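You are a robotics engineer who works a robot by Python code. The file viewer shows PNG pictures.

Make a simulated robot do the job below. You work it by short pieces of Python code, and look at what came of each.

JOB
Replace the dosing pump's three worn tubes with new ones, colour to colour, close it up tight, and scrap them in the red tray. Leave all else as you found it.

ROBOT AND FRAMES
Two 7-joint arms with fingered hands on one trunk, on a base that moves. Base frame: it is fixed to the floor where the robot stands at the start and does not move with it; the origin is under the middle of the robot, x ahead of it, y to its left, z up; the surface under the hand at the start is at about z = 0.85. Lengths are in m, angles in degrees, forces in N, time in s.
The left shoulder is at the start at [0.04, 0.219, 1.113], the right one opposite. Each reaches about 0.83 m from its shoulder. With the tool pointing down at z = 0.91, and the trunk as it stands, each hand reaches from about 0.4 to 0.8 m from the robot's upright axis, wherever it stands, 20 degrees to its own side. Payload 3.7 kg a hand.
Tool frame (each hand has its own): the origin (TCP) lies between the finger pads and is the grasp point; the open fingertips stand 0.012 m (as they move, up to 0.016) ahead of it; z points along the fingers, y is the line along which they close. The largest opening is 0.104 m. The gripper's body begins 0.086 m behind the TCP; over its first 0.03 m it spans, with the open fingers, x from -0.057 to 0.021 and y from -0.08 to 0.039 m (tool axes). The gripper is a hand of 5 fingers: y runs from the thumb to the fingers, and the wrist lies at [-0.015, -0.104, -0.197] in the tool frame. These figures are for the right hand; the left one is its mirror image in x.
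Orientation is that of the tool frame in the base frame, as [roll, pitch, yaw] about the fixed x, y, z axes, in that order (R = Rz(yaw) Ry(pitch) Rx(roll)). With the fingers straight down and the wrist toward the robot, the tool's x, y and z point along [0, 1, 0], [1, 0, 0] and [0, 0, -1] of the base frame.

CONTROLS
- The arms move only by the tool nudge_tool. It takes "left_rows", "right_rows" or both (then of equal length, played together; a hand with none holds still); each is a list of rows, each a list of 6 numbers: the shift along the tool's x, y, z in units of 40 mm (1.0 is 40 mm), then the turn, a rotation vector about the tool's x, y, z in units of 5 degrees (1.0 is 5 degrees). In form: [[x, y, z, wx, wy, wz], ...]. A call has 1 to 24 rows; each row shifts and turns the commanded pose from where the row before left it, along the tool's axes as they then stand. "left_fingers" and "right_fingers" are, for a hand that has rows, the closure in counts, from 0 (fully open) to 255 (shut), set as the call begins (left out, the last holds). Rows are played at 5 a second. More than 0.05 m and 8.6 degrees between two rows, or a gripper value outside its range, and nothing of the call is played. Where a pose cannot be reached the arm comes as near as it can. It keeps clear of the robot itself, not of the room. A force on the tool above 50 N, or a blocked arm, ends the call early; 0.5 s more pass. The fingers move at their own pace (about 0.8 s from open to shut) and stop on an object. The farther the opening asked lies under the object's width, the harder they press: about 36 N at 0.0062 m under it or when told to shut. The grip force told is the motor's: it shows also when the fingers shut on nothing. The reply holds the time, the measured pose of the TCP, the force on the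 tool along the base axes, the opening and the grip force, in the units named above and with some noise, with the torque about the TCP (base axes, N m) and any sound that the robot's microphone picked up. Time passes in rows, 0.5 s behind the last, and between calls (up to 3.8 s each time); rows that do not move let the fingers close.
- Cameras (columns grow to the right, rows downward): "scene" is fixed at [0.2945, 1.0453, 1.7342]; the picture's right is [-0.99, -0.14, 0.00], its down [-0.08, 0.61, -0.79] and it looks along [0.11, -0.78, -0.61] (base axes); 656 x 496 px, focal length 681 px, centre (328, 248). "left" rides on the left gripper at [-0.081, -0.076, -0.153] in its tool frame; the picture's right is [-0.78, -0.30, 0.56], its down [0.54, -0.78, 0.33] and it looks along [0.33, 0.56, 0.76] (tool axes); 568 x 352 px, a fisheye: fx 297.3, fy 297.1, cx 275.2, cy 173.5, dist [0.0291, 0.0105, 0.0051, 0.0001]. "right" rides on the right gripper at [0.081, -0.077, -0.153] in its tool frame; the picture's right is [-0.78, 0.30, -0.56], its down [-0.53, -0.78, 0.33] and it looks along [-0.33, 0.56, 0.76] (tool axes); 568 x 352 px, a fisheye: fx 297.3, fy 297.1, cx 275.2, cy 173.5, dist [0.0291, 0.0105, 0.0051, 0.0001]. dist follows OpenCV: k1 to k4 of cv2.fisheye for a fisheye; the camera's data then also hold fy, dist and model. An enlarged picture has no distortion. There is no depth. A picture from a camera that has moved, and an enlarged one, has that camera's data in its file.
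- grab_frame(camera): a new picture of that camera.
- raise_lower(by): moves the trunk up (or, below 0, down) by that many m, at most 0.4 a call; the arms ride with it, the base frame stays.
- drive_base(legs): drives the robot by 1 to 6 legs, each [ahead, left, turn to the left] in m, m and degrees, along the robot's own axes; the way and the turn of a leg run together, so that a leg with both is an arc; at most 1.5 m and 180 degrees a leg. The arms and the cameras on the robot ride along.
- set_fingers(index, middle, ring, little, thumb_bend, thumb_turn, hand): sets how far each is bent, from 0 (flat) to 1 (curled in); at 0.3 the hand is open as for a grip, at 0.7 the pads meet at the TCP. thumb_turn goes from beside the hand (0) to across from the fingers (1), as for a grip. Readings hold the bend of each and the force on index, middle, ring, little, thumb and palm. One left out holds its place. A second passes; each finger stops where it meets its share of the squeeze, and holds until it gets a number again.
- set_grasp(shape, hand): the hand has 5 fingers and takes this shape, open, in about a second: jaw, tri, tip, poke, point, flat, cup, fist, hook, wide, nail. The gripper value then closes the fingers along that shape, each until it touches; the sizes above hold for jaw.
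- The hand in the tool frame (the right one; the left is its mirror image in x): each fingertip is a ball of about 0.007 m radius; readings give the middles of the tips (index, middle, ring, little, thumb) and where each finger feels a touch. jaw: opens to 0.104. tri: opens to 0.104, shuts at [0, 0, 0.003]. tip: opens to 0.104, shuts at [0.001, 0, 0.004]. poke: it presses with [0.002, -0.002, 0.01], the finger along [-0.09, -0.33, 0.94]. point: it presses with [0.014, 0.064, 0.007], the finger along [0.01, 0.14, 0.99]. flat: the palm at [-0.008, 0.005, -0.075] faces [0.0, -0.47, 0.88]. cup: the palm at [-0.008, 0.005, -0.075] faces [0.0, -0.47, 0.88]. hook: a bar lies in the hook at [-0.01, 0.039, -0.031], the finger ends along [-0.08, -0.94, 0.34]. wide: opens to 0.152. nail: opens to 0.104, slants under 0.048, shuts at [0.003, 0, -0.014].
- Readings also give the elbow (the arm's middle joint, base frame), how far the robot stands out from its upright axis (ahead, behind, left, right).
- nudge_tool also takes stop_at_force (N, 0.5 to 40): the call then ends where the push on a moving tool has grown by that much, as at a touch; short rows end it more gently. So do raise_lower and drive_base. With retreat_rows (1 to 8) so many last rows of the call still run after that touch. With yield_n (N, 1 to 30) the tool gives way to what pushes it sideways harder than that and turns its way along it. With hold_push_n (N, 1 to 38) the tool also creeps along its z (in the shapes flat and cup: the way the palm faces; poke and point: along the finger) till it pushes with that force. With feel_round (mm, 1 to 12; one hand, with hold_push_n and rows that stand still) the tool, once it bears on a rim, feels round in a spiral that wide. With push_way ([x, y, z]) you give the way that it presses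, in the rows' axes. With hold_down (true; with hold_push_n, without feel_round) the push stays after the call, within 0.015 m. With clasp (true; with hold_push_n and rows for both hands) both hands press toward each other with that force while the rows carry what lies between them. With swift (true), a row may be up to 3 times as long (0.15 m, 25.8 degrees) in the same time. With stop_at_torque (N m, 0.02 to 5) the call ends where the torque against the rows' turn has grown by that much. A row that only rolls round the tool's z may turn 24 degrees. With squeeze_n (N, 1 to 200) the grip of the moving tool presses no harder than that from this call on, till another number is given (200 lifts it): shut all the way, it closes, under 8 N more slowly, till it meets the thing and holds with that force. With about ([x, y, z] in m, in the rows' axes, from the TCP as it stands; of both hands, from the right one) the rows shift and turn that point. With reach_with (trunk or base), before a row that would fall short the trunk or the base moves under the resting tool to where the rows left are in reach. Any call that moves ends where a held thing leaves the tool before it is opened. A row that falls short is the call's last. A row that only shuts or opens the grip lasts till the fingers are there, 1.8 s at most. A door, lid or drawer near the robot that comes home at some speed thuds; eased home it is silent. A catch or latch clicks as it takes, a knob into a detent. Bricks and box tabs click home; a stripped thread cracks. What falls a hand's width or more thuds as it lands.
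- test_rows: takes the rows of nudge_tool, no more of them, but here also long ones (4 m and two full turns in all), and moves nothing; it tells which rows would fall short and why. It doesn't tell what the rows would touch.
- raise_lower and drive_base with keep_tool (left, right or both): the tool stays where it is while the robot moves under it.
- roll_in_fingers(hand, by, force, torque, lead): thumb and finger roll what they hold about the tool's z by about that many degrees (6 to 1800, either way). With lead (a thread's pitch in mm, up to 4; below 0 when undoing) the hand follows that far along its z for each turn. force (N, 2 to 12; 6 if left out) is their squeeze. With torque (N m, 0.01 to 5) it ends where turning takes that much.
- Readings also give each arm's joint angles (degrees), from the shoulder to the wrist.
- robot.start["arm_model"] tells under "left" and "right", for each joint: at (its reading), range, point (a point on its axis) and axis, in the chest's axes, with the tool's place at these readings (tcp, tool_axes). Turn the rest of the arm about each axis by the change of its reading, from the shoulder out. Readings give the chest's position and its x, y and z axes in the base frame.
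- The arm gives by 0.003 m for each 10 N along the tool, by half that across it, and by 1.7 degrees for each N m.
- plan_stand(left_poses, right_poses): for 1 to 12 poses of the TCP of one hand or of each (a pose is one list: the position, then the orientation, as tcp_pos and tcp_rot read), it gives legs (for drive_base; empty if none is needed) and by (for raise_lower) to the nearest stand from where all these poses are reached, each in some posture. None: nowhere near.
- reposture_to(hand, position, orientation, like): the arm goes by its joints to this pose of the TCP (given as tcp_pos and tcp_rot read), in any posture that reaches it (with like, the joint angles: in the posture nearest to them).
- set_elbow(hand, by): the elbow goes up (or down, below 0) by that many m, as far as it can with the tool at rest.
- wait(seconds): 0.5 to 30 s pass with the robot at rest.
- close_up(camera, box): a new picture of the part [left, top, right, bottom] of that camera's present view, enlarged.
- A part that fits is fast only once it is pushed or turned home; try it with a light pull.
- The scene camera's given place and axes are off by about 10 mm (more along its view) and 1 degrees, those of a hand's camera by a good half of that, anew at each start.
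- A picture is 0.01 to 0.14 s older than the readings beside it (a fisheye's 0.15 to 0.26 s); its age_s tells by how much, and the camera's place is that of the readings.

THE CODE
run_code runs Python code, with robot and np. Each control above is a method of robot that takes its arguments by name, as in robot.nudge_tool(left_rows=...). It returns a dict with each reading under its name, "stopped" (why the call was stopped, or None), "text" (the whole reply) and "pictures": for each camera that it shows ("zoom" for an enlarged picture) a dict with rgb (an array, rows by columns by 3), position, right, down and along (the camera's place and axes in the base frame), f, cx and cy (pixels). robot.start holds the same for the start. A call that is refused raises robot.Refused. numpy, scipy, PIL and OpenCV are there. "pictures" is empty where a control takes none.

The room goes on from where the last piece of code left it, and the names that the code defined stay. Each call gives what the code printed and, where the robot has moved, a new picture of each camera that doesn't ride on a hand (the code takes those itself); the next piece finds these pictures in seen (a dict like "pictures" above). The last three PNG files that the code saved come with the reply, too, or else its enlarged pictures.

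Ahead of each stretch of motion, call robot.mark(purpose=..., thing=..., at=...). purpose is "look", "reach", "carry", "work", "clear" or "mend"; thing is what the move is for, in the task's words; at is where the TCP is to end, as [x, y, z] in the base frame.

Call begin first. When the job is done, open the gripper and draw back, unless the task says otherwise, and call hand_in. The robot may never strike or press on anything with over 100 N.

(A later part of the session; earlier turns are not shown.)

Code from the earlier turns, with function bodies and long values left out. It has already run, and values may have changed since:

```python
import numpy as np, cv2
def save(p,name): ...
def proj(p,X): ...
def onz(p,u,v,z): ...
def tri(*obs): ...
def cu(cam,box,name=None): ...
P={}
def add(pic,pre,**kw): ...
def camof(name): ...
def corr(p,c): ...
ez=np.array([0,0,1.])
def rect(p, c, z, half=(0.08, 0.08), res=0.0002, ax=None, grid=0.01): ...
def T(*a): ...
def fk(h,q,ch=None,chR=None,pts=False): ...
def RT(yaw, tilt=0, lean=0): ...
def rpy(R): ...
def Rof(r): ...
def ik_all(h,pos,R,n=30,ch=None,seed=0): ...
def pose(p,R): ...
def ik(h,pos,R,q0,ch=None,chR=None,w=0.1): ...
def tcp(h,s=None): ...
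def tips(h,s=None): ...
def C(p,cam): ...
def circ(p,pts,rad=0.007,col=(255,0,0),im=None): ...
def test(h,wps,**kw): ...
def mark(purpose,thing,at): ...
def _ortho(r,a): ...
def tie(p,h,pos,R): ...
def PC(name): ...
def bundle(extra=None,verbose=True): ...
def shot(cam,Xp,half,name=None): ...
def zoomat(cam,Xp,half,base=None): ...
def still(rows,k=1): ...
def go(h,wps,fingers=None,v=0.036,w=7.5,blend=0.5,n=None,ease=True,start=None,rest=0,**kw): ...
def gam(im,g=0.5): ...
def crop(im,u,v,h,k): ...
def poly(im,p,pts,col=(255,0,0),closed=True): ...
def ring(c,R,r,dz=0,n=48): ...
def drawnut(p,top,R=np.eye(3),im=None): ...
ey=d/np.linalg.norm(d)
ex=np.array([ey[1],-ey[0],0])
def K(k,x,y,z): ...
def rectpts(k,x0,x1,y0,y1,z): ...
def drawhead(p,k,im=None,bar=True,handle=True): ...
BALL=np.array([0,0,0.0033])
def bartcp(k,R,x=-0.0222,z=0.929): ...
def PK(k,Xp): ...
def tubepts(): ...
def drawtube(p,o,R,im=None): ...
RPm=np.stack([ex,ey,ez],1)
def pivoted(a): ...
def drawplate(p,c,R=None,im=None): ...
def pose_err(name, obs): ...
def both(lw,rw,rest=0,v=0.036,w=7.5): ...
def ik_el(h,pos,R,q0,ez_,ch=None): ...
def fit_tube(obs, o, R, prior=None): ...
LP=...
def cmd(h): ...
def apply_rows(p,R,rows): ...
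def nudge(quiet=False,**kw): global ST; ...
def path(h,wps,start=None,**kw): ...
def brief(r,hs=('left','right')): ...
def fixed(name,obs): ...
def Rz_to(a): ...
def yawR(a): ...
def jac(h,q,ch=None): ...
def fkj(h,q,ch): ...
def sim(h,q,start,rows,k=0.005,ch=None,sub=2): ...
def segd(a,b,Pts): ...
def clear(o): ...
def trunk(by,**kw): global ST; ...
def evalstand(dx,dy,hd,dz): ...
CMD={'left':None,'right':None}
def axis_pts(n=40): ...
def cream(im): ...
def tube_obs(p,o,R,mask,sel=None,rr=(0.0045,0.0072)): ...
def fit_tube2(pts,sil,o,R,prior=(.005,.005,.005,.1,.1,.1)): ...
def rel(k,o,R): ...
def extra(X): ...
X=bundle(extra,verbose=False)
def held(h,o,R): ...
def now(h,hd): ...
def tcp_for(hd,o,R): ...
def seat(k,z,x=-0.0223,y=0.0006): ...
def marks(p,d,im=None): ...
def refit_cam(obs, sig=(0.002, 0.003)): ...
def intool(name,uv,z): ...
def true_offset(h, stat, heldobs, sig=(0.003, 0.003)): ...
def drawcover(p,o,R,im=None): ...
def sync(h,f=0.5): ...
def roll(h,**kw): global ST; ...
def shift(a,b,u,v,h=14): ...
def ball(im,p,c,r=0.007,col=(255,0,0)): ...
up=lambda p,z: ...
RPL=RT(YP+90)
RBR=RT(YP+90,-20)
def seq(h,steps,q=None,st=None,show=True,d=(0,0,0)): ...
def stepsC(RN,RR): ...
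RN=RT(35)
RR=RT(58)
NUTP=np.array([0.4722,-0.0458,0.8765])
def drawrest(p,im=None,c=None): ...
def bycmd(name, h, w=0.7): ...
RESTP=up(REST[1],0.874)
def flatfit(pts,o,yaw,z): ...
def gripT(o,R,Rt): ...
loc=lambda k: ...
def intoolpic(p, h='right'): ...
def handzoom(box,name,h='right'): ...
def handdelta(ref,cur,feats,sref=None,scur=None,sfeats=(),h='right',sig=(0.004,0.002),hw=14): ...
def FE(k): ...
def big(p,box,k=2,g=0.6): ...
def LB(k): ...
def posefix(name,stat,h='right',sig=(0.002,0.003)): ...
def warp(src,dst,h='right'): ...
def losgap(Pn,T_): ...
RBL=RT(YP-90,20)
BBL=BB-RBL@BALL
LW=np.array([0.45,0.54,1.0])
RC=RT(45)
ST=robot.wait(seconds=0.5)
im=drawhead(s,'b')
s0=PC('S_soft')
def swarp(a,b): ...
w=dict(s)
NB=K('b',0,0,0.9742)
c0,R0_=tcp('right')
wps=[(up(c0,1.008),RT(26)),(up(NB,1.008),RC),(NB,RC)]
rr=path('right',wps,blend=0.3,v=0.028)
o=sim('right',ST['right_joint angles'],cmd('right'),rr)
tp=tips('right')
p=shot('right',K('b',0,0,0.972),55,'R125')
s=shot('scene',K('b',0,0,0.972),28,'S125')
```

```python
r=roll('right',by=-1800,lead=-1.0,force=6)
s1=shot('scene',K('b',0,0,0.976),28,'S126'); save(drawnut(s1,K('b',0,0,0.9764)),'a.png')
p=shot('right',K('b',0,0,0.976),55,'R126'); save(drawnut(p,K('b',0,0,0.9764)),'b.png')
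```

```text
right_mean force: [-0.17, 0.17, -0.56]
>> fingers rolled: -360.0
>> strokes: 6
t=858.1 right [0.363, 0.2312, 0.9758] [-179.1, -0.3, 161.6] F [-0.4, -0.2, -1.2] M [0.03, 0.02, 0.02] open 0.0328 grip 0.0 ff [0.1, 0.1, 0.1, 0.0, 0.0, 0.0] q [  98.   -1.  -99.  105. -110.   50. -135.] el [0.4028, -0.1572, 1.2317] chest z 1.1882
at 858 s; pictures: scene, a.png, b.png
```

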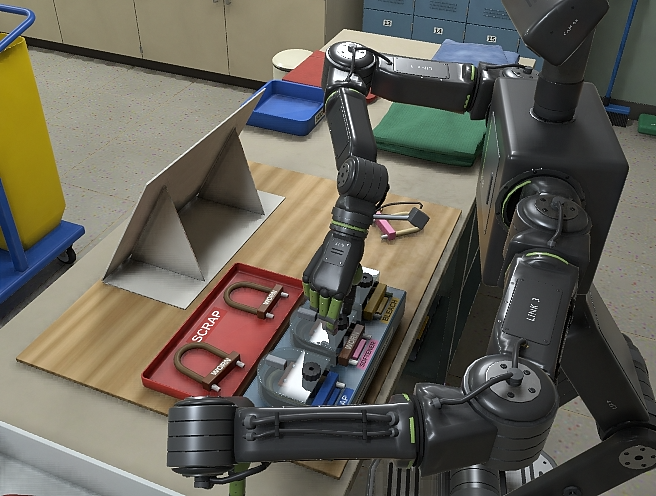

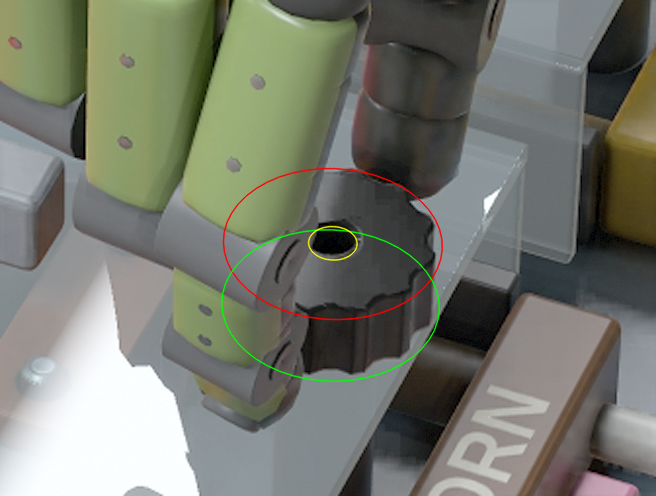

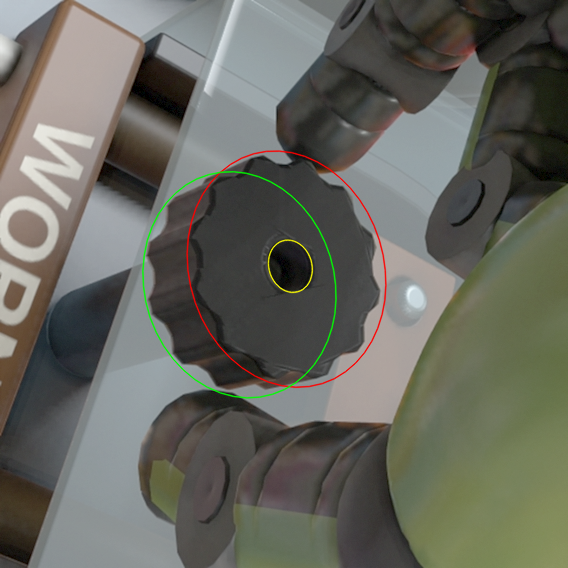

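```python
r=roll('right',by=-900,force=6)
s1=shot('scene',K('b',0,0,0.976),28,'S127'); save(drawnut(s1,K('b',0,0,0.9764)),'a.png')
```

```text
right_mean force: [0.03, -0.53, 0.01]
>> fingers rolled: -490.0
>> strokes: 12
t=886.7 right [0.3636, 0.2305, 0.9757] [-179.1, -0.3, 161.6] F [0.1, -0.2, -0.3] M [-0.03, 0.01, 0.02] open 0.0225 grip 0.1 ff [0.0, 0.0, 0.0, 0.0, 0.0, 0.0] q [  98.   -1.  -99.  105. -110.   50. -135.] el [0.3982, -0.154, 1.2267] chest z 1.1882
at 887 s; pictures: scene, a.png
```

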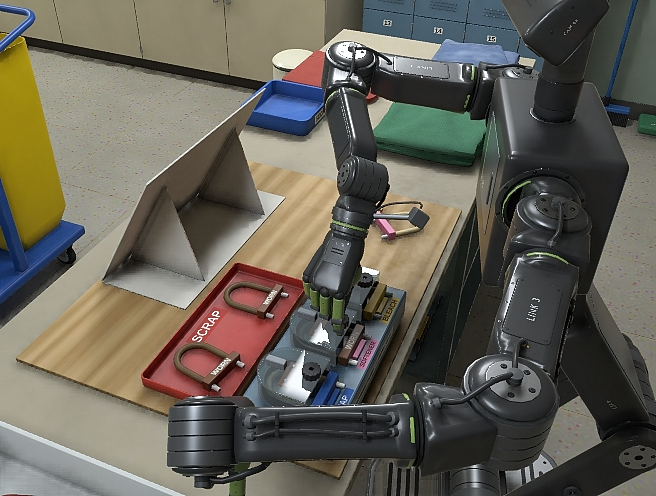

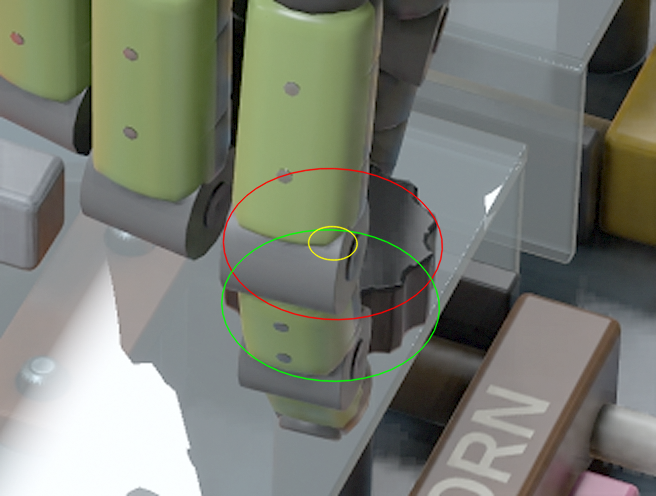

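```python
p=shot('right',K('b',0,0,0.976),55,'R127')
save(np.hstack([drawnut(PC('R126'),K('b',0,0,0.9764)),drawnut(p,K('b',0,0,0.9764))]),'a.png')
save(np.hstack([big(P[n],(300,140,480,400),3) for n in ('S125','S126','S127')]),'b.png')
print(ST['right_fingertips'],ST['right_bend'])
```

```text
[[0.0097, 0.0212, 0.0042], [-0.0095, -0.0037, -0.0496], [-0.0254, -0.0071, -0.0572], [-0.0357, -0.0062, -0.0652], [-0.0093, -0.0198, 0.0041]] [0.58, 0.95, 0.96, 0.98, 0.66, 1.0]
at 889 s; pictures: a.png, b.png
```

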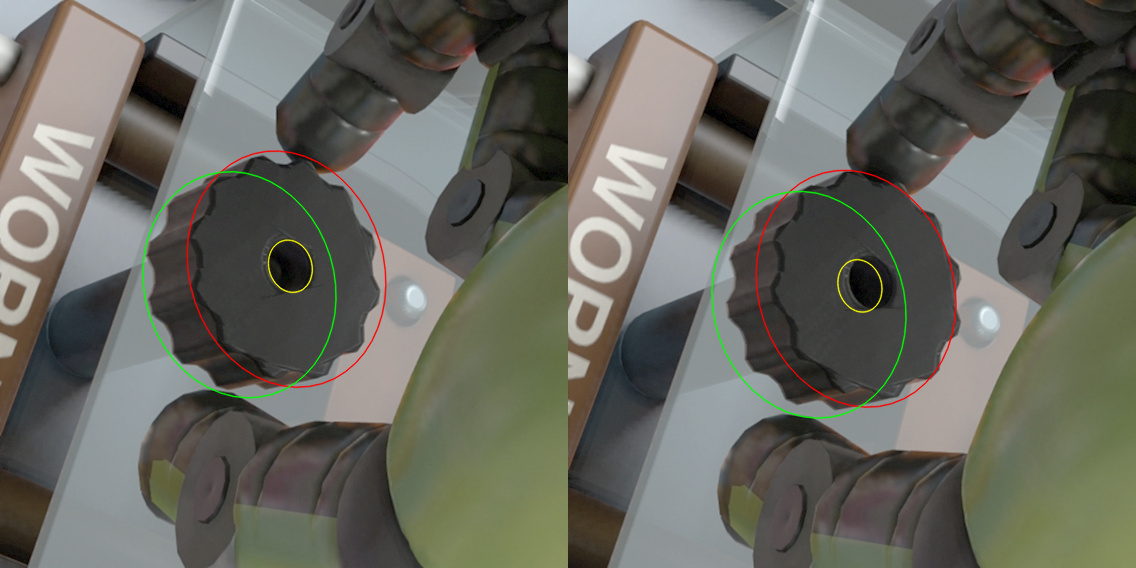

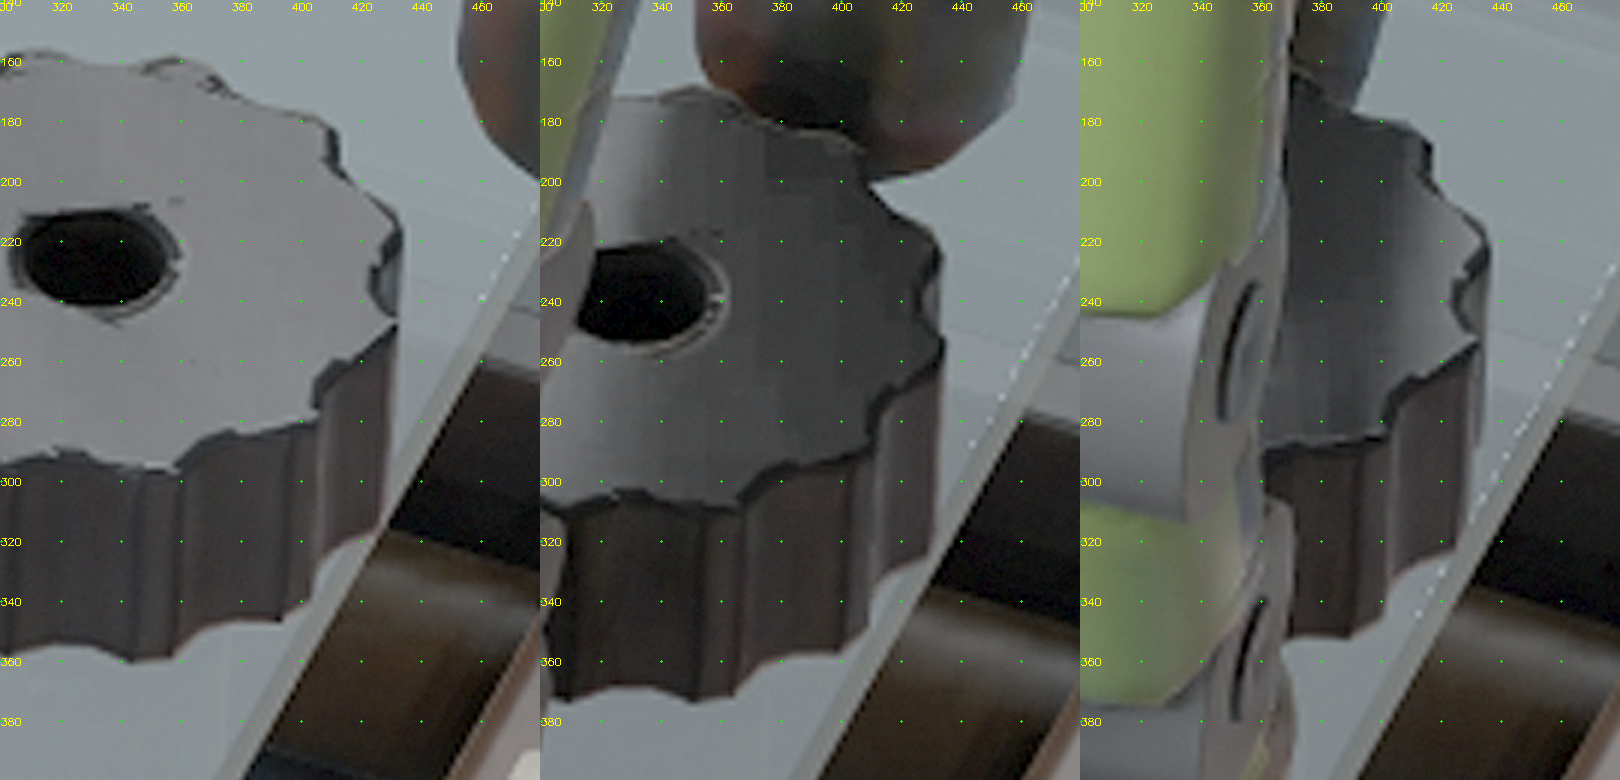

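```python
r=roll('right',by=-490,force=6)
if not r['stopped']: r=roll('right',by=-360,force=6)
s1=shot('scene',K('b',0,0,0.976),28,'S128'); p=shot('right',K('b',0,0,0.976),55,'R128')
save(np.hstack([big(P[n],(300,140,480,400),3) for n in ('S126','S127','S128')]),'b.png'); save(drawnut(p,K('b',0,0,0.9809)),'a.png')
```

```text
right_mean force: [1.07, 1.0, 0.09]
>> fingers rolled: -474.0
>> strokes: 12
t=917.6 right [0.3636, 0.2308, 0.9757] [-179.1, -0.3, 161.6] F [-0.4, 0.4, 1.0] M [0.04, -0.02, -0.01] open 0.0259 grip 0.1 ff [0.0, 0.0, 0.0, 0.1, 0.0, 0.0] q [  98.   -1.  -99.  105. -110.   50. -135.] el [0.4018, -0.1587, 1.2281] chest z 1.1882
   right_mean force: [-0.08, 0.05, -0.02]
>> fingers rolled: -360.0
>> strokes: 10
t=940.1 right [0.3637, 0.2309, 0.9757] [-179.1, -0.3, 161.6] F [-0.4, 0.4, 0.4] M [0.02, 0.0, -0.01] open 0.0334 grip 0.0 ff [0.0, 0.0, 0.0, 0.0, 0.0, 0.0] q [  98.   -1.  -99.  105. -110.   50. -135.] el [0.4018, -0.1587, 1.2281] chest z 1.1882
at 940 s; pictures: scene, b.png, a.png
```

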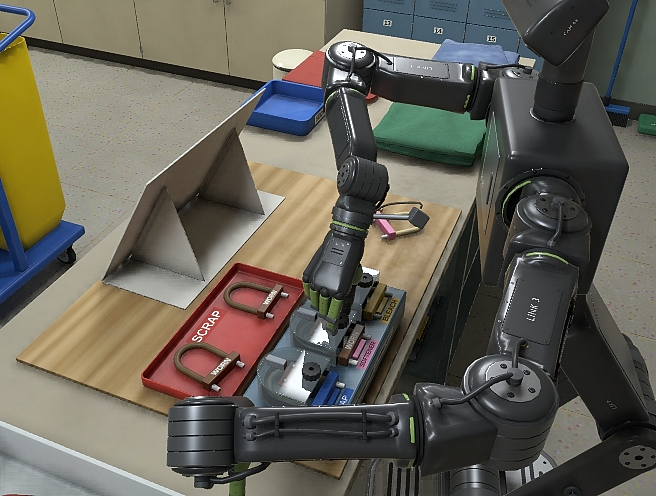

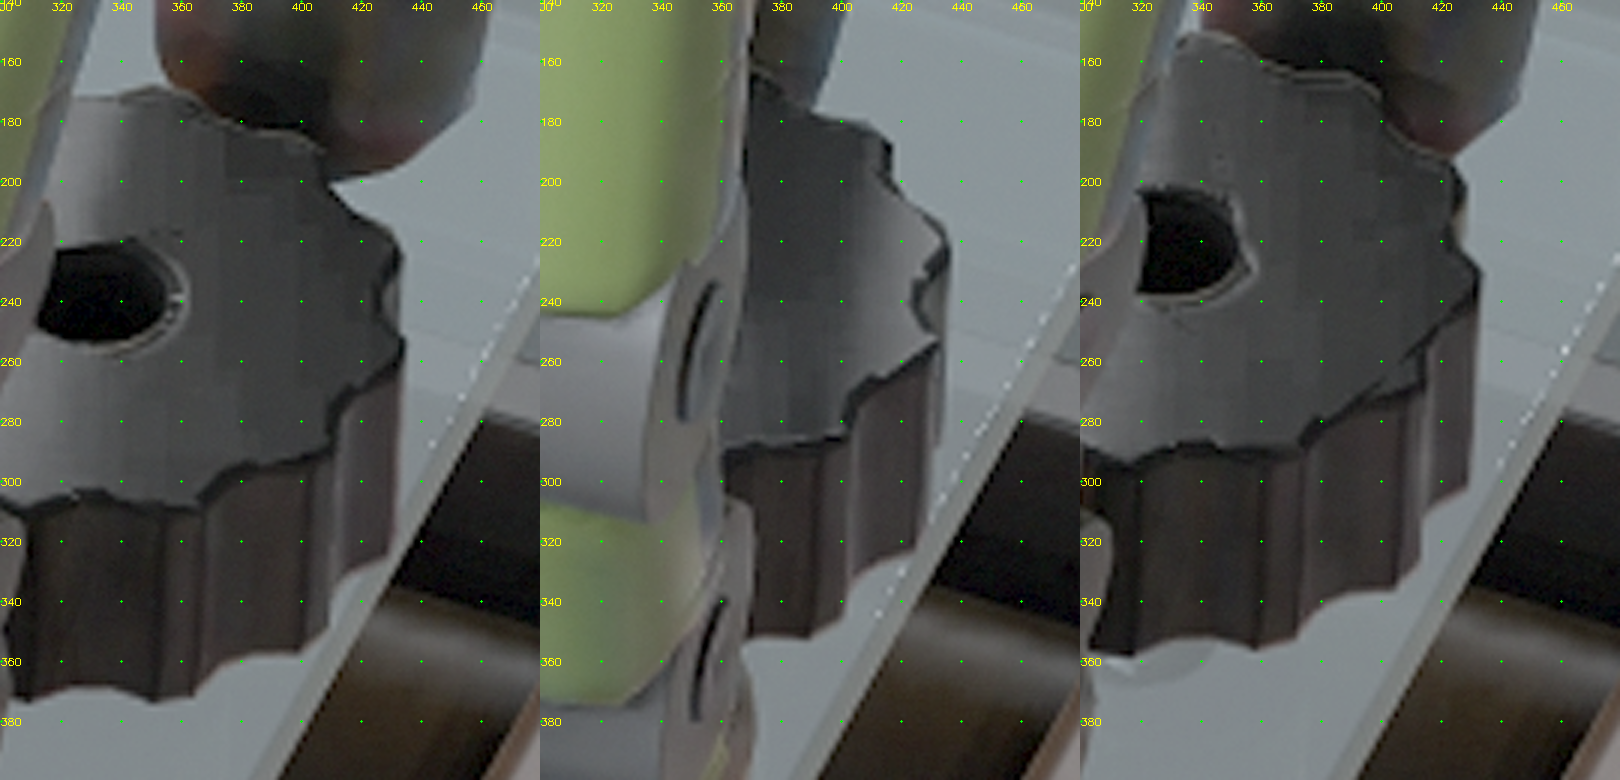

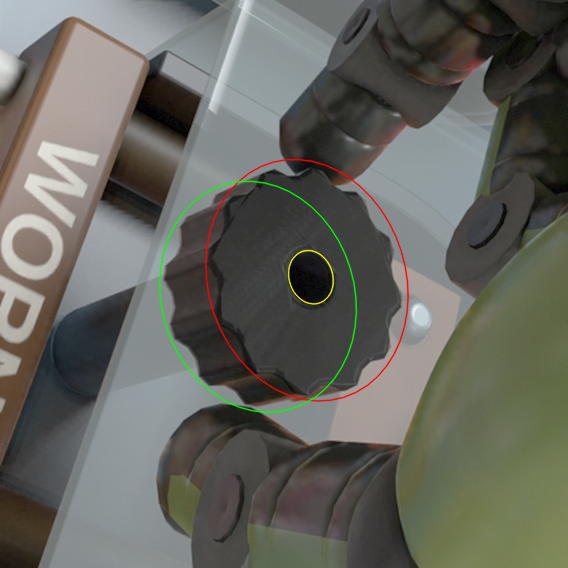

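```python
CMD['right']=tcp('right'); RN0=RT(71.6); G=K('b',0.0003,0,0.9783)
mark('carry','softener cover nut to the board',NUTP)
r=nudge(right_rows=still(path('right',[(G,RN0)],n=1,ease=False),4),right_fingers=255,squeeze_n=7.5)
r=go('right',[(G+ez*0.008,RN0)],n=4,ease=False,stop_at_force=3.0)
s1=shot('scene',K('b',0,0,0.976),28,'S129'); save(drawnut(s1,K('b',0,0,0.9764)),'a.png')
```

```text
right_mean force: [0.54, 0.59, -0.33]
   right_touch: [[0.0002, 0.0145, 0.004], -, -, -, [-0.0003, -0.0147, 0.0033]]
t=941.8 right [0.3622, 0.2307, 0.9779] [-180.0, 0.1, 161.6] F [0.8, 0.1, -1.4] M [0.04, 0.01, -0.01] open 0.0234 grip 7.6 ff [7.6, 0.0, 0.1, 0.0, 6.3, 0.1] q [  98.   -1.  -99.  106. -111.   50. -134.] el [0.4006, -0.1622, 1.227] chest z 1.1882
   meas-cmd mm [-0.4 -0.9 -0.4] deg [-0.  -0.1 -0. ]
   right_touch: [[0.0009, 0.0137, 0.0037], -, -, -, [-0.0002, -0.0138, 0.0032]]
t=943.1 right [0.362, 0.2298, 0.9864] [-180.0, 0.1, 161.6] F [0.2, -0.2, -0.2] M [-0.03, 0.0, 0.0] open 0.0234 grip 7.5 ff [7.0, 0.0, 0.1, 0.1, 7.1, 0.0] q [  99.   -1.  -98.  106. -110.   51. -134.] el [0.4003, -0.1611, 1.2346] chest z 1.1882
   meas-cmd mm [-0.6 -1.8  0.1] deg [-0.  -0.1 -0. ]
at 943 s; pictures: scene, a.png
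```

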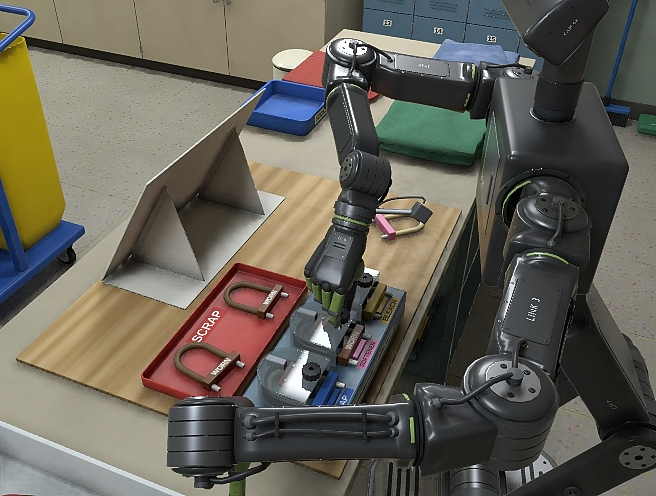

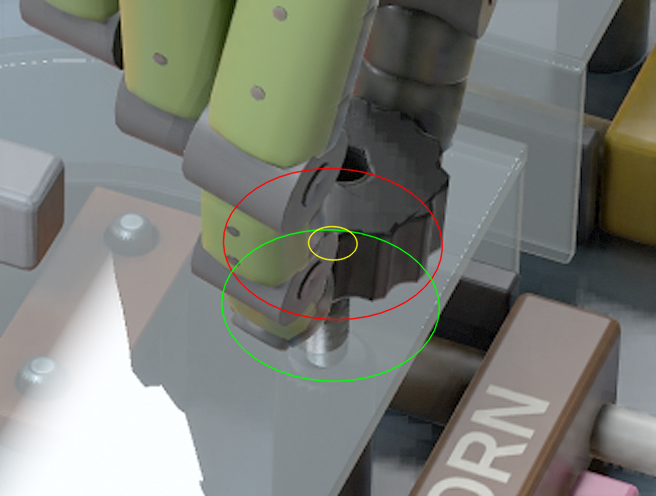

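```python
c0=cmd('right')[0]
NUTP=np.array([0.472,-0.045,0.8745])
HB=K('b',0.0575,0,0.9712); CP=np.array([0.49,-0.195,0.9712-0.9185+0.860]); RCP=RT(30)
PB_=K('b',0.0364,0,0.9503); BBR=K('b',-0.0229,0.0,0.9307)-RBR@BALL
PKB=np.array([0.315,-0.182,0.8755]); RPK=RT(-62,-20)
steps=[('nut park',[(up(c0,1.02),RN0),(np.array([0.43,0.10,1.02]),RT(55)),(NUTP+[0,0,0.07],RN),(NUTP,RN)]),
 ('cover',[(up(NUTP,0.95),RN),(np.array([0.45,0.09,1.02]),RT(55)),(up(HB,1.02),RPL),(HB,RPL)]),
 ('cover park',[(up(HB,1.05),RPL),(np.array([0.47,0.02,1.05]),RT(55)),(up(CP,0.99),RCP),(CP,RCP)]),
 ('plate',[(up(CP,0.97),RCP),(np.array([0.45,0.05,1.02]),RT(55)),(up(PB_,1.01),RPL),(PB_,RPL)]),
 ('rest',[(up(PB_,1.005),RPL),(np.array([0.42,0.08,1.005]),RT(66)),(up(RESTP,0.96),RR),(RESTP,RR)]),
 ('pink',[(up(RESTP,0.93),RR),(np.array([0.38,-0.12,0.95]),RT(0,-10)),(up(PKB,0.93),RPK),(PKB,RPK)]),
 ('seat',[(up(PKB,0.94),RPK),(np.array([0.39,-0.08,1.0]),RT(-5,-18)),(np.array([0.38,0.10,1.015]),RT(50,-18)),(up(BBR,1.01),RBR),(BBR,RBR)]),
 ('rest',[(up(BBR,1.01),RBR),(np.array([0.41,0.08,1.01]),RT(66,-3)),(up(RESTP,0.95),RR),(RESTP,RR)]),
 ('plate',[(up(RESTP,0.96),RR),(np.array([0.42,0.08,1.005]),RT(66)),(up(PB_,1.005),RPL),(PB_,RPL)]),
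 ('cover',[(up(PB_,1.01),RPL),(np.array([0.45,0.05,1.02]),RT(55)),(up(CP,0.97),RCP),(CP,RCP)]),
 ('cover on',[(up(CP,0.99),RCP),(np.array([0.47,0.02,1.05]),RT(55)),(up(HB,1.05),RPL),(HB,RPL)]),
 ('nut',[(up(HB,1.02),RPL),(np.array([0.45,0.09,1.02]),RT(55)),(up(NUTP,0.95),RN),(NUTP,RN)]),
 ('stud',[(up(NUTP,0.95),RN),(np.array([0.43,0.10,1.02]),RT(40)),(up(NB,1.02),RC),(NB,RC)])]
seq('right',steps,d=np.zeros(3))
s=shot('scene',[0.29,-0.19,0.87],45,'S130p'); save(marks(s,{k:v for k,v in X.items() if k.startswith('pink')}),'a.png')
s=shot('scene',[0.47,-0.15,0.87],75,'S130c'); RCv=yawR(-60); save(drawcover(s,up(CP-RCv@[0.0565,0,0],0.9005),RCv),'b.png')
```

```text
nut park   n=14 q [  86.   45. -109.  122. -139.   51. -118.] err 0.0 margin 18 clear 0.178 elbow [ 0.32 -0.39  1.16]
cover      n=14 q [  95.    4.  -99.  100. -103.   47. -152.] err 0.0 margin 18 clear 0.153 elbow [ 0.4  -0.18  1.21]
cover park n=19 q [  89.   72. -105.  124. -119.   44. -148.] err 0.0 margin 17 clear 0.168 elbow [ 0.2  -0.48  1.18]
plate      n=18 q [  91.    3.  -98.  105. -112.   50. -144.] err 0.0 margin 15 clear 0.131 elbow [ 0.4  -0.18  1.19]
rest       n=15 q [  78.   58. -106.  137. -135.   45. -145.] err 0.0 margin 3 clear 0.145 elbow [ 0.27 -0.44  1.14]
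pink       n=22 q [ 116.    6. -147.  138.  -91.   73.   -9.] err 68.6 margin 0 clear 0.141 elbow [ 0.38 -0.21  1.31]
seat       n=25 q [ 118.  -23. -114.  115. -131.   53.  -98.] err 0.0 margin 0 clear 0.144 elbow [ 0.34 -0.04  1.32]
rest       n=16 q [  99.   51. -132.  140. -149.   37. -122.] err 12.1 margin 1 clear 0.156 elbow [ 0.3  -0.42  1.21]
plate      n=15 q [ 110.   -4. -114.  108. -111.   31. -126.] err 8.8 margin 0 clear 0.127 elbow [ 0.38 -0.14  1.29]
cover      n=18 q [ 118.   72. -140.  131. -126.   36. -136.] err 0.0 margin 7 clear 0.142 elbow [ 0.19 -0.48  1.23]
cover on   n=19 q [ 112.   -2. -112.  108. -105.   33. -132.] err 0.0 margin 8 clear 0.149 elbow [ 0.38 -0.16  1.3 ]
nut        n=14 q [  98.   42. -127.  134. -151.   51.  -97.] err 0.0 margin 6 clear 0.163 elbow [ 0.33 -0.38  1.21]
stud       n=15 q [ 112.  -14. -104.  117. -119.   63.  -81.] err 0.0 margin 6 clear 0.174 elbow [ 0.37 -0.09  1.3 ]
pink_tipL (142, 216); pink_tipR (231, 333); pink_bFR (333, 291); pink_bFL (216, 149);
at 945 s; pictures: a.png, b.png
```

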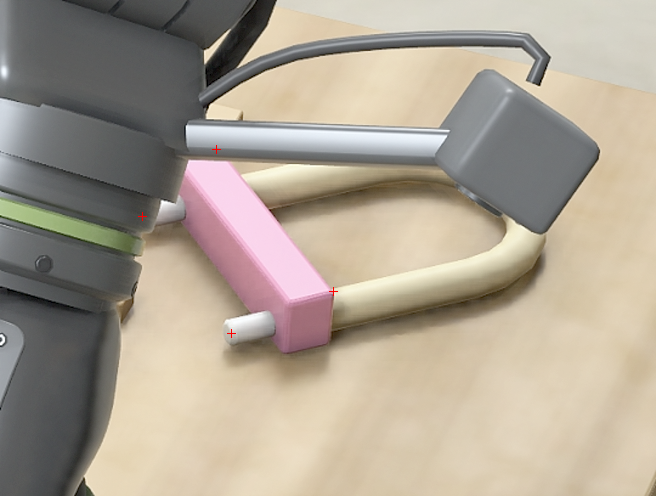

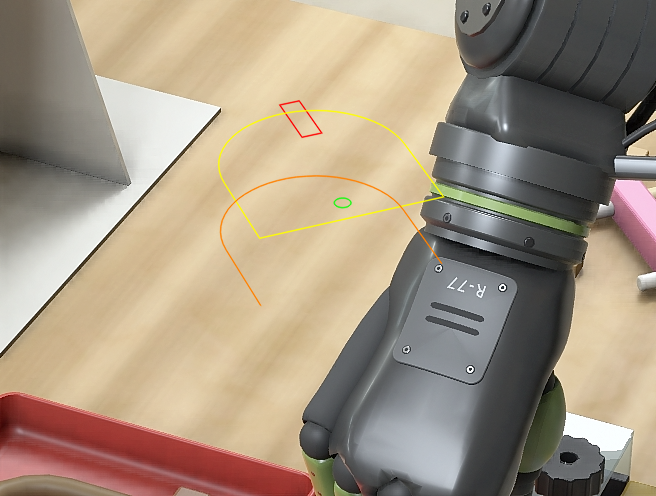

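```python
s=PC('S130p')
po,py=flatfit([(s,LP['tR'],231,333),(s,LP['FR'],333,291),(s,LP['NR'],288,302),(s,LP['nr'],285,353),(s,LP['fr'],330,344)],[0.315,-0.182],-152,0.8602)
PKR=yawR(py); RPK=RT(py+90,-20); PKB=gripT(po,PKR,RPK); save(drawtube(s,po,PKR),'a.png')
def stepsB(RR,v1,v2,RPK):
  PKB=gripT(po,PKR,RPK)
  return [('nut park',[(up(c0,1.02),RN0),(np.array([0.43,0.10,1.02]),RT(55)),(NUTP+[0,0,0.07],RN),(NUTP,RN)]),
 ('cover',[(up(NUTP,0.95),RN),(np.array([0.45,0.09,1.02]),RT(55)),(up(HB,1.02),RPL),(HB,RPL)]),
 ('cover park',[(up(HB,1.05),RPL),(np.array([0.47,0.02,1.05]),RT(55)),(up(CP,0.99),RCP),(CP,RCP)]),
 ('plate',[(up(CP,0.97),RCP),(np.array([0.45,0.05,1.02]),RT(55)),(up(PB_,1.01),RPL),(PB_,RPL)]),
 ('rest',[(up(PB_,1.005),RPL),(np.array([0.43,0.08,1.005]),RT(66)),(up(RESTP,0.95),RR),(RESTP,RR)]),
 ('pink',[(up(RESTP,0.91),RR),v1,v2,(up(PKB,0.92),RPK),(PKB,RPK)]),
 ('seat',[(up(PKB,0.92),RPK),v2,(np.array([0.44,-0.05,0.99]),RT(0,-20)),(np.array([0.40,0.10,1.015]),RT(50,-20)),(up(BBR,1.01),RBR),(BBR,RBR)]),
 ('rest',[(up(BBR,1.01),RBR),(np.array([0.42,0.08,1.01]),RT(66,-3)),(up(RESTP,0.94),RR),(RESTP,RR)]),
 ('plate',[(up(RESTP,0.94),RR),(np.array([0.43,0.08,1.005]),RT(66)),(up(PB_,1.005),RPL),(PB_,RPL)]),
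 ('cover',[(up(PB_,1.01),RPL),(np.array([0.45,0.05,1.02]),RT(55)),(up(CP,0.97),RCP),(CP,RCP)]),
 ('cover on',[(up(CP,0.99),RCP),(np.array([0.47,0.02,1.05]),RT(55)),(up(HB,1.05),RPL),(HB,RPL)]),
 ('nut',[(up(HB,1.02),RPL),(np.array([0.45,0.09,1.02]),RT(55)),(up(NUTP,0.95),RN),(NUTP,RN)]),
 ('stud',[(up(NUTP,0.95),RN),(np.array([0.43,0.10,1.02]),RT(40)),(up(NB,1.02),RC),(NB,RC)])]
v1=(np.array([0.43,-0.09,0.95]),RT(10,-15)); v2=(np.array([0.375,-0.15,0.945]),RT(-38,-20))
for d in ((0,0,0),(-0.03,0,0),(-0.05,0,0)):
    print(d); seq('right',stepsB(RT(58),v1,v2,RPK),d=np.array(d))
```

```text
[   0.3144   -0.1865 -147.1195] rms px 1.456948630502399
(0, 0, 0)
nut park   n=14 q [  86.   45. -109.  122. -139.   51. -118.] err 0.0 margin 18 clear 0.178 elbow [ 0.32 -0.39  1.16]
cover      n=14 q [  95.    4.  -99.  100. -103.   47. -152.] err 0.0 margin 18 clear 0.153 elbow [ 0.4  -0.18  1.21]
cover park n=19 q [  89.   72. -105.  124. -119.   44. -148.] err 0.0 margin 17 clear 0.168 elbow [ 0.2  -0.48  1.18]
plate      n=18 q [  91.    3.  -98.  105. -112.   50. -144.] err 0.0 margin 15 clear 0.131 elbow [ 0.4  -0.18  1.19]
rest       n=14 q [  78.   58. -106.  137. -135.   45. -145.] err 0.0 margin 3 clear 0.146 elbow [ 0.27 -0.44  1.14]
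pink       n=20 q [  88.   32. -120.  140. -106.  112.  -16.] err 14.5 margin 0 clear 0.145 elbow [ 0.36 -0.33  1.17]
seat       n=24 q [ 100.  -17. -107.  115. -134.   67. -114.] err 0.0 margin 0 clear 0.143 elbow [ 0.38 -0.07  1.24]
rest       n=16 q [  83.   57. -113.  140. -141.   45. -137.] err 4.2 margin 0 clear 0.155 elbow [ 0.27 -0.44  1.16]
plate      n=14 q [  94.    1. -101.  108. -114.   48. -137.] err 0.0 margin 0 clear 0.127 elbow [ 0.4  -0.17  1.21]
cover      n=18 q [  91.   77. -109.  131. -123.   44. -144.] err 0.0 margin 8 clear 0.142 elbow [ 0.18 -0.49  1.18]
cover on   n=19 q [  95.    3.  -98.  108. -110.   50. -140.] err 0.0 margin 9 clear 0.149 elbow [ 0.4  -0.18  1.22]
nut        n=14 q [  82.   48. -109.  134. -147.   58. -111.] err 0.0 margin 6 clear 0.163 elbow [ 0.31 -0.41  1.15]
stud       n=15 q [  98.  -11.  -97.  117. -125.   76.  -90.] err 0.0 margin 6 clear 0.172 elbow [ 0.39 -0.1   1.23]
(-0.03, 0, 0)
nut park   n=14 q [  86.   43. -108.  116. -134.   48. -123.] err 0.0 margin 23 clear 0.175 elbow [ 0.3  -0.39  1.16]
cover      n=14 q [  94.    4.  -98.   94.  -98.   47. -160.] err 0.0 margin 11 clear 0.153 elbow [ 0.37 -0.18  1.21]
cover park n=19 q [  89.   68. -104.  117. -115.   43. -151.] err 0.0 margin 10 clear 0.168 elbow [ 0.19 -0.47  1.18]
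plate      n=18 q [  90.    3.  -97.   99. -108.   49. -152.] err 0.0 margin 18 clear 0.131 elbow [ 0.37 -0.18  1.19]
rest       n=14 q [  79.   56. -104.  131. -128.   43. -150.] err 0.0 margin 9 clear 0.146 elbow [ 0.24 -0.44  1.15]
pink       n=20 q [  88.   33. -118.  135. -107.  112.  -24.] err 0.0 margin 0 clear 0.145 elbow [ 0.33 -0.34  1.17]
seat       n=24 q [  99.  -13. -107.  113. -134.   64. -119.] err 0.0 margin 0 clear 0.143 elbow [ 0.36 -0.09  1.23]
rest       n=16 q [  83.   56. -111.  135. -134.   42. -143.] err 0.0 margin 5 clear 0.156 elbow [ 0.25 -0.43  1.16]
plate      n=14 q [  93.    2. -101.  103. -110.   47. -144.] err 0.0 margin 6 clear 0.127 elbow [ 0.37 -0.17  1.2 ]
cover      n=18 q [  91.   73. -107.  125. -119.   43. -147.] err 0.0 margin 14 clear 0.142 elbow [ 0.17 -0.48  1.18]
cover on   n=19 q [  94.    4.  -98.  103. -106.   49. -148.] err 0.0 margin 16 clear 0.149 elbow [ 0.37 -0.18  1.21]
nut        n=14 q [  83.   47. -108.  128. -142.   54. -116.] err 0.0 margin 12 clear 0.163 elbow [ 0.28 -0.4   1.15]
stud       n=15 q [  97.   -8.  -97.  113. -124.   73.  -95.] err 0.0 margin 12 clear 0.173 elbow [ 0.37 -0.12  1.22]
(-0.05, 0, 0)
nut park   n=15 q [  86.   42. -108.  112. -131.   46. -127.] err 0.0 margin 23 clear 0.174 elbow [ 0.28 -0.38  1.17]
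cover      n=14 q [  93.    3.  -97.   90.  -95.   47. -165.] err 0.0 margin 6 clear 0.153 elbow [ 0.35 -0.18  1.2 ]
cover park n=19 q [  88.   66. -103.  113. -112.   43. -154.] err 0.0 margin 5 clear 0.168 elbow [ 0.18 -0.46  1.18]
plate      n=18 q [  90.    3.  -97.   96. -105.   48. -157.] err 0.0 margin 14 clear 0.131 elbow [ 0.35 -0.18  1.18]
rest       n=14 q [  79.   55. -103.  127. -124.   42. -154.] err 0.0 margin 13 clear 0.146 elbow [ 0.23 -0.43  1.15]
pink       n=20 q [  89.   34. -117.  131. -108.  112.  -29.] err 0.0 margin 0 clear 0.145 elbow [ 0.31 -0.35  1.17]
seat       n=24 q [  98.  -11. -107.  110. -133.   62. -123.] err 0.0 margin 0 clear 0.144 elbow [ 0.34 -0.1   1.22]
rest       n=16 q [  84.   55. -110.  131. -130.   41. -147.] err 0.0 margin 10 clear 0.156 elbow [ 0.23 -0.43  1.16]
plate      n=14 q [  93.    2. -100.   99. -107.   46. -150.] err 0.0 margin 10 clear 0.127 elbow [ 0.35 -0.17  1.2 ]
cover      n=18 q [  91.   70. -107.  120. -117.   43. -149.] err 0.0 margin 19 clear 0.142 elbow [ 0.16 -0.47  1.18]
cover on   n=19 q [  94.    4.  -98.  100. -103.   48. -153.] err 0.0 margin 16 clear 0.149 elbow [ 0.35 -0.19  1.21]
nut        n=14 q [  83.   46. -107.  124. -140.   52. -119.] err 0.0 margin 17 clear 0.163 elbow [ 0.27 -0.4   1.15]
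stud       n=15 q [  97.   -6.  -98.  111. -124.   71.  -99.] err 0.0 margin 16 clear 0.173 elbow [ 0.35 -0.13  1.22]
at 945 s; pictures: a.png
```

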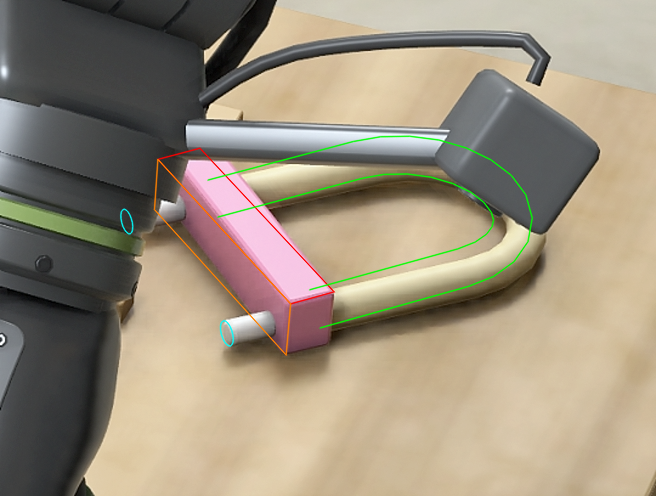

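```python
po=np.array([0.311,-0.187,0.8602]); py=-152; PKR=yawR(py); RPK=RT(py+90,-20)
print(ST['trunk travel left (down, up)'])
for d in ((0,0,0.04),(-0.035,0,0.04)):
    print(d); seq('right',stepsB(RT(55),v1,v2,RPK),d=np.array(d))
    seq('left',[('bar b',[(K('a',0.0,0,1.04),RT(-100,12)),(up(BBL,1.01),RBL),(BBL,RBL)]),('hold',[(up(BBL,1.015),RBL),(K('a',0.0,0,1.03),RT(-100,20)),(LW,RT(-80,20))]),('tray',[(K('a',0.15,-0.03,1.0),RBL),(K('a',0.165,-0.118,0.95),RBL),(K('a',0.165,-0.118,0.88),RBL)])],d=np.array(d))
```

```text
[-0.426, 0.046]
(0, 0, 0.04)
nut park   n=13 q [  81.   43. -111.  119. -146.   48. -115.] err 0.0 margin 18 clear 0.199 elbow [ 0.33 -0.39  1.18]
cover      n=14 q [  92.    3. -103.   99. -108.   43. -150.] err 0.0 margin 20 clear 0.153 elbow [ 0.4  -0.18  1.24]
cover park n=19 q [  86.   70. -110.  121. -126.   38. -143.] err 0.0 margin 17 clear 0.168 elbow [ 0.21 -0.48  1.21]
plate      n=18 q [  87.    2. -102.  103. -118.   47. -142.] err 0.0 margin 15 clear 0.131 elbow [ 0.4  -0.17  1.21]
rest       n=14 q [  74.   56. -110.  134. -147.   43. -136.] err 0.0 margin 4 clear 0.146 elbow [ 0.27 -0.43  1.17]
pink       n=21 q [  80.   32. -121.  134. -111.  111.  -15.] err 0.0 margin 0 clear 0.144 elbow [ 0.36 -0.34  1.17]
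seat       n=25 q [  96.  -19. -113.  113. -140.   66. -110.] err 0.0 margin 0 clear 0.144 elbow [ 0.38 -0.06  1.25]
rest       n=16 q [  80.   54. -120.  137. -155.   43. -126.] err 0.0 margin 1 clear 0.156 elbow [ 0.28 -0.43  1.18]
plate      n=14 q [  93.   -1. -108.  107. -120.   44. -132.] err 0.0 margin 2 clear 0.127 elbow [ 0.4  -0.16  1.24]
cover      n=18 q [  92.   74. -119.  128. -133.   38. -136.] err 0.0 margin 8 clear 0.142 elbow [ 0.19 -0.48  1.22]
cover on   n=19 q [  94.    1. -105.  108. -116.   45. -136.] err 0.0 margin 9 clear 0.149 elbow [ 0.4  -0.17  1.25]
nut        n=14 q [  79.   46. -115.  130. -155.   54. -107.] err 0.0 margin 8 clear 0.163 elbow [ 0.31 -0.4   1.18]
stud       n=15 q [  92.  -12. -102.  116. -132.   76.  -89.] err 0.0 margin 7 clear 0.173 elbow [ 0.39 -0.1   1.23]
bar b      n=14 q [  76.   84. -100.  136.   98.  -39.  -72.] err 0.0 margin 5 clear 0.127 elbow [0.13 0.57 1.21]
hold       n=14 q [  82.   93.  -89.   85.  131.  -68. -105.] err 0.0 margin 5 clear 0.141 elbow [0.09 0.57 1.23]
tray       n=15 q [ 71.  52. -92.  98. 108. -43. -82.] err 0.0 margin 34 clear 0.068 elbow [0.28 0.49 1.16]
(-0.035, 0, 0.04)
nut park   n=14 q [  81.   41. -110.  112. -140.   44. -121.] err 0.0 margin 23 clear 0.198 elbow [ 0.3  -0.38  1.18]
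cover      n=14 q [  91.    3. -102.   92. -102.   43. -160.] err 0.0 margin 12 clear 0.153 elbow [ 0.37 -0.18  1.23]
cover park n=19 q [  86.   66. -108.  114. -121.   37. -148.] err 0.0 margin 11 clear 0.168 elbow [ 0.2  -0.46  1.21]
plate      n=18 q [  87.    3. -101.   97. -112.   45. -152.] err 0.0 margin 20 clear 0.131 elbow [ 0.37 -0.18  1.21]
rest       n=14 q [  75.   54. -108.  128. -139.   40. -143.] err 0.0 margin 11 clear 0.146 elbow [ 0.24 -0.43  1.17]
pink       n=21 q [  81.   34. -118.  129. -112.  111.  -23.] err 0.0 margin 0 clear 0.144 elbow [ 0.32 -0.34  1.18]
seat       n=25 q [  94.  -14. -112.  110. -140.   62. -117.] err 0.0 margin 0 clear 0.144 elbow [ 0.35 -0.09  1.24]
rest       n=16 q [  81.   52. -117.  131. -146.   39. -133.] err 0.0 margin 8 clear 0.156 elbow [ 0.25 -0.42  1.19]
plate      n=14 q [  92.    0. -107.  101. -114.   41. -142.] err 0.0 margin 8 clear 0.127 elbow [ 0.37 -0.17  1.23]
cover      n=18 q [  91.   69. -116.  121. -128.   37. -140.] err 0.0 margin 16 clear 0.142 elbow [ 0.18 -0.47  1.22]
cover on   n=19 q [  93.    3. -104.  102. -110.   43. -146.] err 0.0 margin 17 clear 0.149 elbow [ 0.37 -0.18  1.24]
nut        n=14 q [  80.   45. -112.  123. -149.   50. -112.] err 0.0 margin 15 clear 0.163 elbow [ 0.28 -0.39  1.18]
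stud       n=15 q [  91.   -8. -102.  112. -131.   72.  -95.] err 0.0 margin 14 clear 0.174 elbow [ 0.36 -0.12  1.23]
bar b      n=14 q [ 76.  79. -98. 130. 102. -41. -74.] err 0.0 margin 11 clear 0.128 elbow [0.13 0.56 1.21]
hold       n=14 q [  81.   87.  -87.   79.  130.  -69. -105.] err 0.0 margin 11 clear 0.141 elbow [0.09 0.57 1.23]
tray       n=15 q [ 70.  47. -89.  89. 111. -46. -86.] err 0.0 margin 34 clear 0.068 elbow [0.27 0.48 1.15]
at 945 s; pictures: none, as the robot has not moved
```

```python
c0=cmd('right')[0]
NUTP=np.array([0.472,-0.045,0.8748])
r=go('right',[(up(c0,1.02),RN0),(np.array([0.43,0.10,1.02]),RT(55)),(NUTP+[0,0,0.07],RN),(NUTP+[0,0,0.005],RN)],blend=0.45)
c1=cmd('right')[0]
r=go('right',[(NUTP-[0,0,0.004],RN)],n=4,ease=False,stop_at_force=1.5)
z=tcp('right')[0][2]; assert r['stopped'] and z<0.879, z
CMD['right']=(up(c1,0.5*z+0.5*0.8743),RN); NUTc=cmd('right')[0].copy()
mark('clear','softener cover nut',up(NUTc,0.95))
r=nudge(right_rows=[[0]*6]*2+path('right',[(up(NUTc,0.93),RN),(np.array([0.472,-0.02,0.99]),RT(42))],n=6),right_fingers=122)
s=shot('scene',up(NUTc,0.87),30,'S131'); save(drawnut(s,up(NUTc,0.8765)),'a.png')
```

```text
right_touch: [[0.001, 0.0137, 0.0035], -, -, -, [-0.0003, -0.0138, 0.0026]]
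t=950.6 right [0.4724, -0.0451, 0.8799] [179.8, 0.0, 125.0] F [-0.9, -0.8, -0.3] M [-0.01, -0.01, 0.01] open 0.0221 grip 7.4 ff [6.8, 0.0, 0.0, 0.0, 6.7, 0.1] q [  86.   44. -108.  121. -138.   50. -119.] el [0.3253, -0.3908, 1.1655] chest z 1.1899
   meas-cmd mm [ 0.4 -0.1  0.1] deg [ 0.1 -0.2  0. ]
STOPPED: stopped in row 4 (right hand): the force on the tool changed by as much as was asked; the commanded pose now lies on the row's line, as far along as the tool got
   right_touch: [[0.0017, 0.0142, 0.0045], -, -, -, [-0.0002, -0.014, 0.0039]]
t=952.1 right [0.4725, -0.0456, 0.8725] [179.8, 0.0, 125.0] F [0.4, 0.0, 2.3] M [0.03, -0.02, -0.01] open 0.0222 grip 7.2 ff [7.0, 0.0, 0.0, 0.0, 7.0, 0.1] q [  84.   44. -108.  121. -139.   50. -118.] el [0.3242, -0.3891, 1.1617] chest z 1.1899
t=954.9 right [0.4711, -0.0213, 0.988] [179.8, 0.3, 131.9] F [0.9, 0.2, 0.3] M [-0.04, 0.03, -0.02] open 0.054 grip 0.1 ff [0.1, 0.0, 0.0, 0.1, 0.0, 0.1] q [  99.   43. -102.  124. -115.   54. -131.] el [0.3309, -0.382, 1.2253] chest z 1.1899
   meas-cmd mm [-0.9 -1.3 -2. ] deg [-0.1 -0.3 -0.1]
at 955 s; pictures: scene, a.png
```

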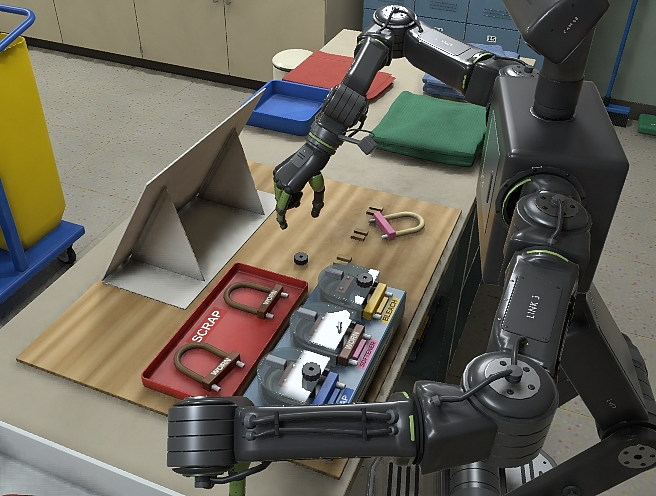

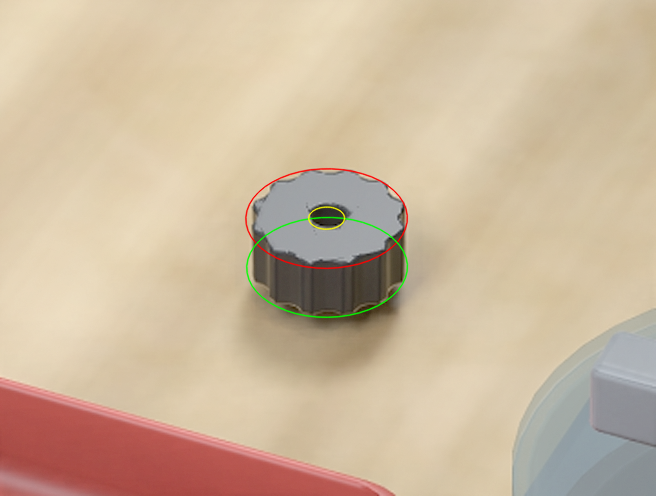

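```python
s=shot('scene',[0.29,-0.19,0.87],45,'S131p'); save(big(P['S131p'],(100,100,580,400),2,g=1.0),'c.png')
mark('reach','softener cover handle',HB)
ST=robot.drive_base(legs=[[-0.035,0,0]]); CMD['left']=None; CMD['right']=None; print(ST['robot x, y, heading'],ST['stopped'])
ST=robot.set_grasp(shape='tri',hand='right'); brief(ST)
CMD['right']=tcp('right'); CMD['left']=tcp('left')
wps=[(np.array([0.44,0.09,1.02]),RT(58)),(up(HB,1.02),RPL),(up(HB,0.992),RPL)]
rr=path('right',wps,blend=0.45)
o=sim('right',ST['right_joint angles'],cmd('right'),rr); print(len(rr),np.round(o[-1][0]),max(x[2] for x in o))
r=nudge(right_rows=still(rr,4),right_fingers=165)
tp=tips('right')
p=shot('right',K('b',0.035,0,0.965),85,'R132'); save(circ(p,[tp[0],tp[1],tp[4]],col=(0,255,255),im=drawcover(p,K('b',0.001,0,0.959),RPm,im=drawhead(p,'b',handle=False))),'a.png')
s=shot('scene',K('b',0.035,0,0.97),36,'S132'); save(circ(s,[tp[0],tp[1],tp[4]],col=(0,255,255),im=drawcover(s,K('b',0.001,0,0.959),RPm)),'b.png')
```

```text
[0.0096, 0.0299, 0.3] None
t=959.4 left [0.4149, 0.5393, 1.0018] [-179.8, -0.1, 9.9] F [0.4, -0.7, -0.8] M [0.02, -0.04, 0.03] open 0.0961 grip 0.1 ff [0.1, 0.1, 0.0, 0.1, 0.0, 0.0] q [ 93.  79. -92.  68. 127. -92. -91.] el [0.1275, 0.5614, 1.1941] chest z 1.1906
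t=959.4 right [0.4352, -0.02, 0.9876] [179.9, 0.2, 131.9] F [-0.4, 0.1, 0.6] M [0.0, 0.0, 0.01] open 0.1 grip 0.0 ff [0.0, 0.1, 0.0, 0.0, 0.1, 0.0] q [ 100.   43. -102.  124. -115.   54. -131.] el [0.2958, -0.3835, 1.2279] chest z 1.1906
10 [  95.    3.  -96.   91.  -94.   49. -164.] 9.253087879471044e-11
   right_mean force: [0.2, 0.03, -0.02]
t=962.4 right [0.4194, 0.2186, 0.9922] [180.0, 0.1, 165.3] F [0.5, 0.3, -1.0] M [0.01, 0.0, -0.04] open 0.0374 grip 0.0 ff [0.0, 0.1, 0.0, 0.0, 0.1, 0.0] q [  95.    3.  -96.   90.  -95.   48. -164.] el [0.3698, -0.1789, 1.2174] chest z 1.1927
   meas-cmd mm [1.5 1.7 0.2] deg [-0.  -0.1  0.2]
at 963 s; pictures: scene, c.png, a.png, b.png
```

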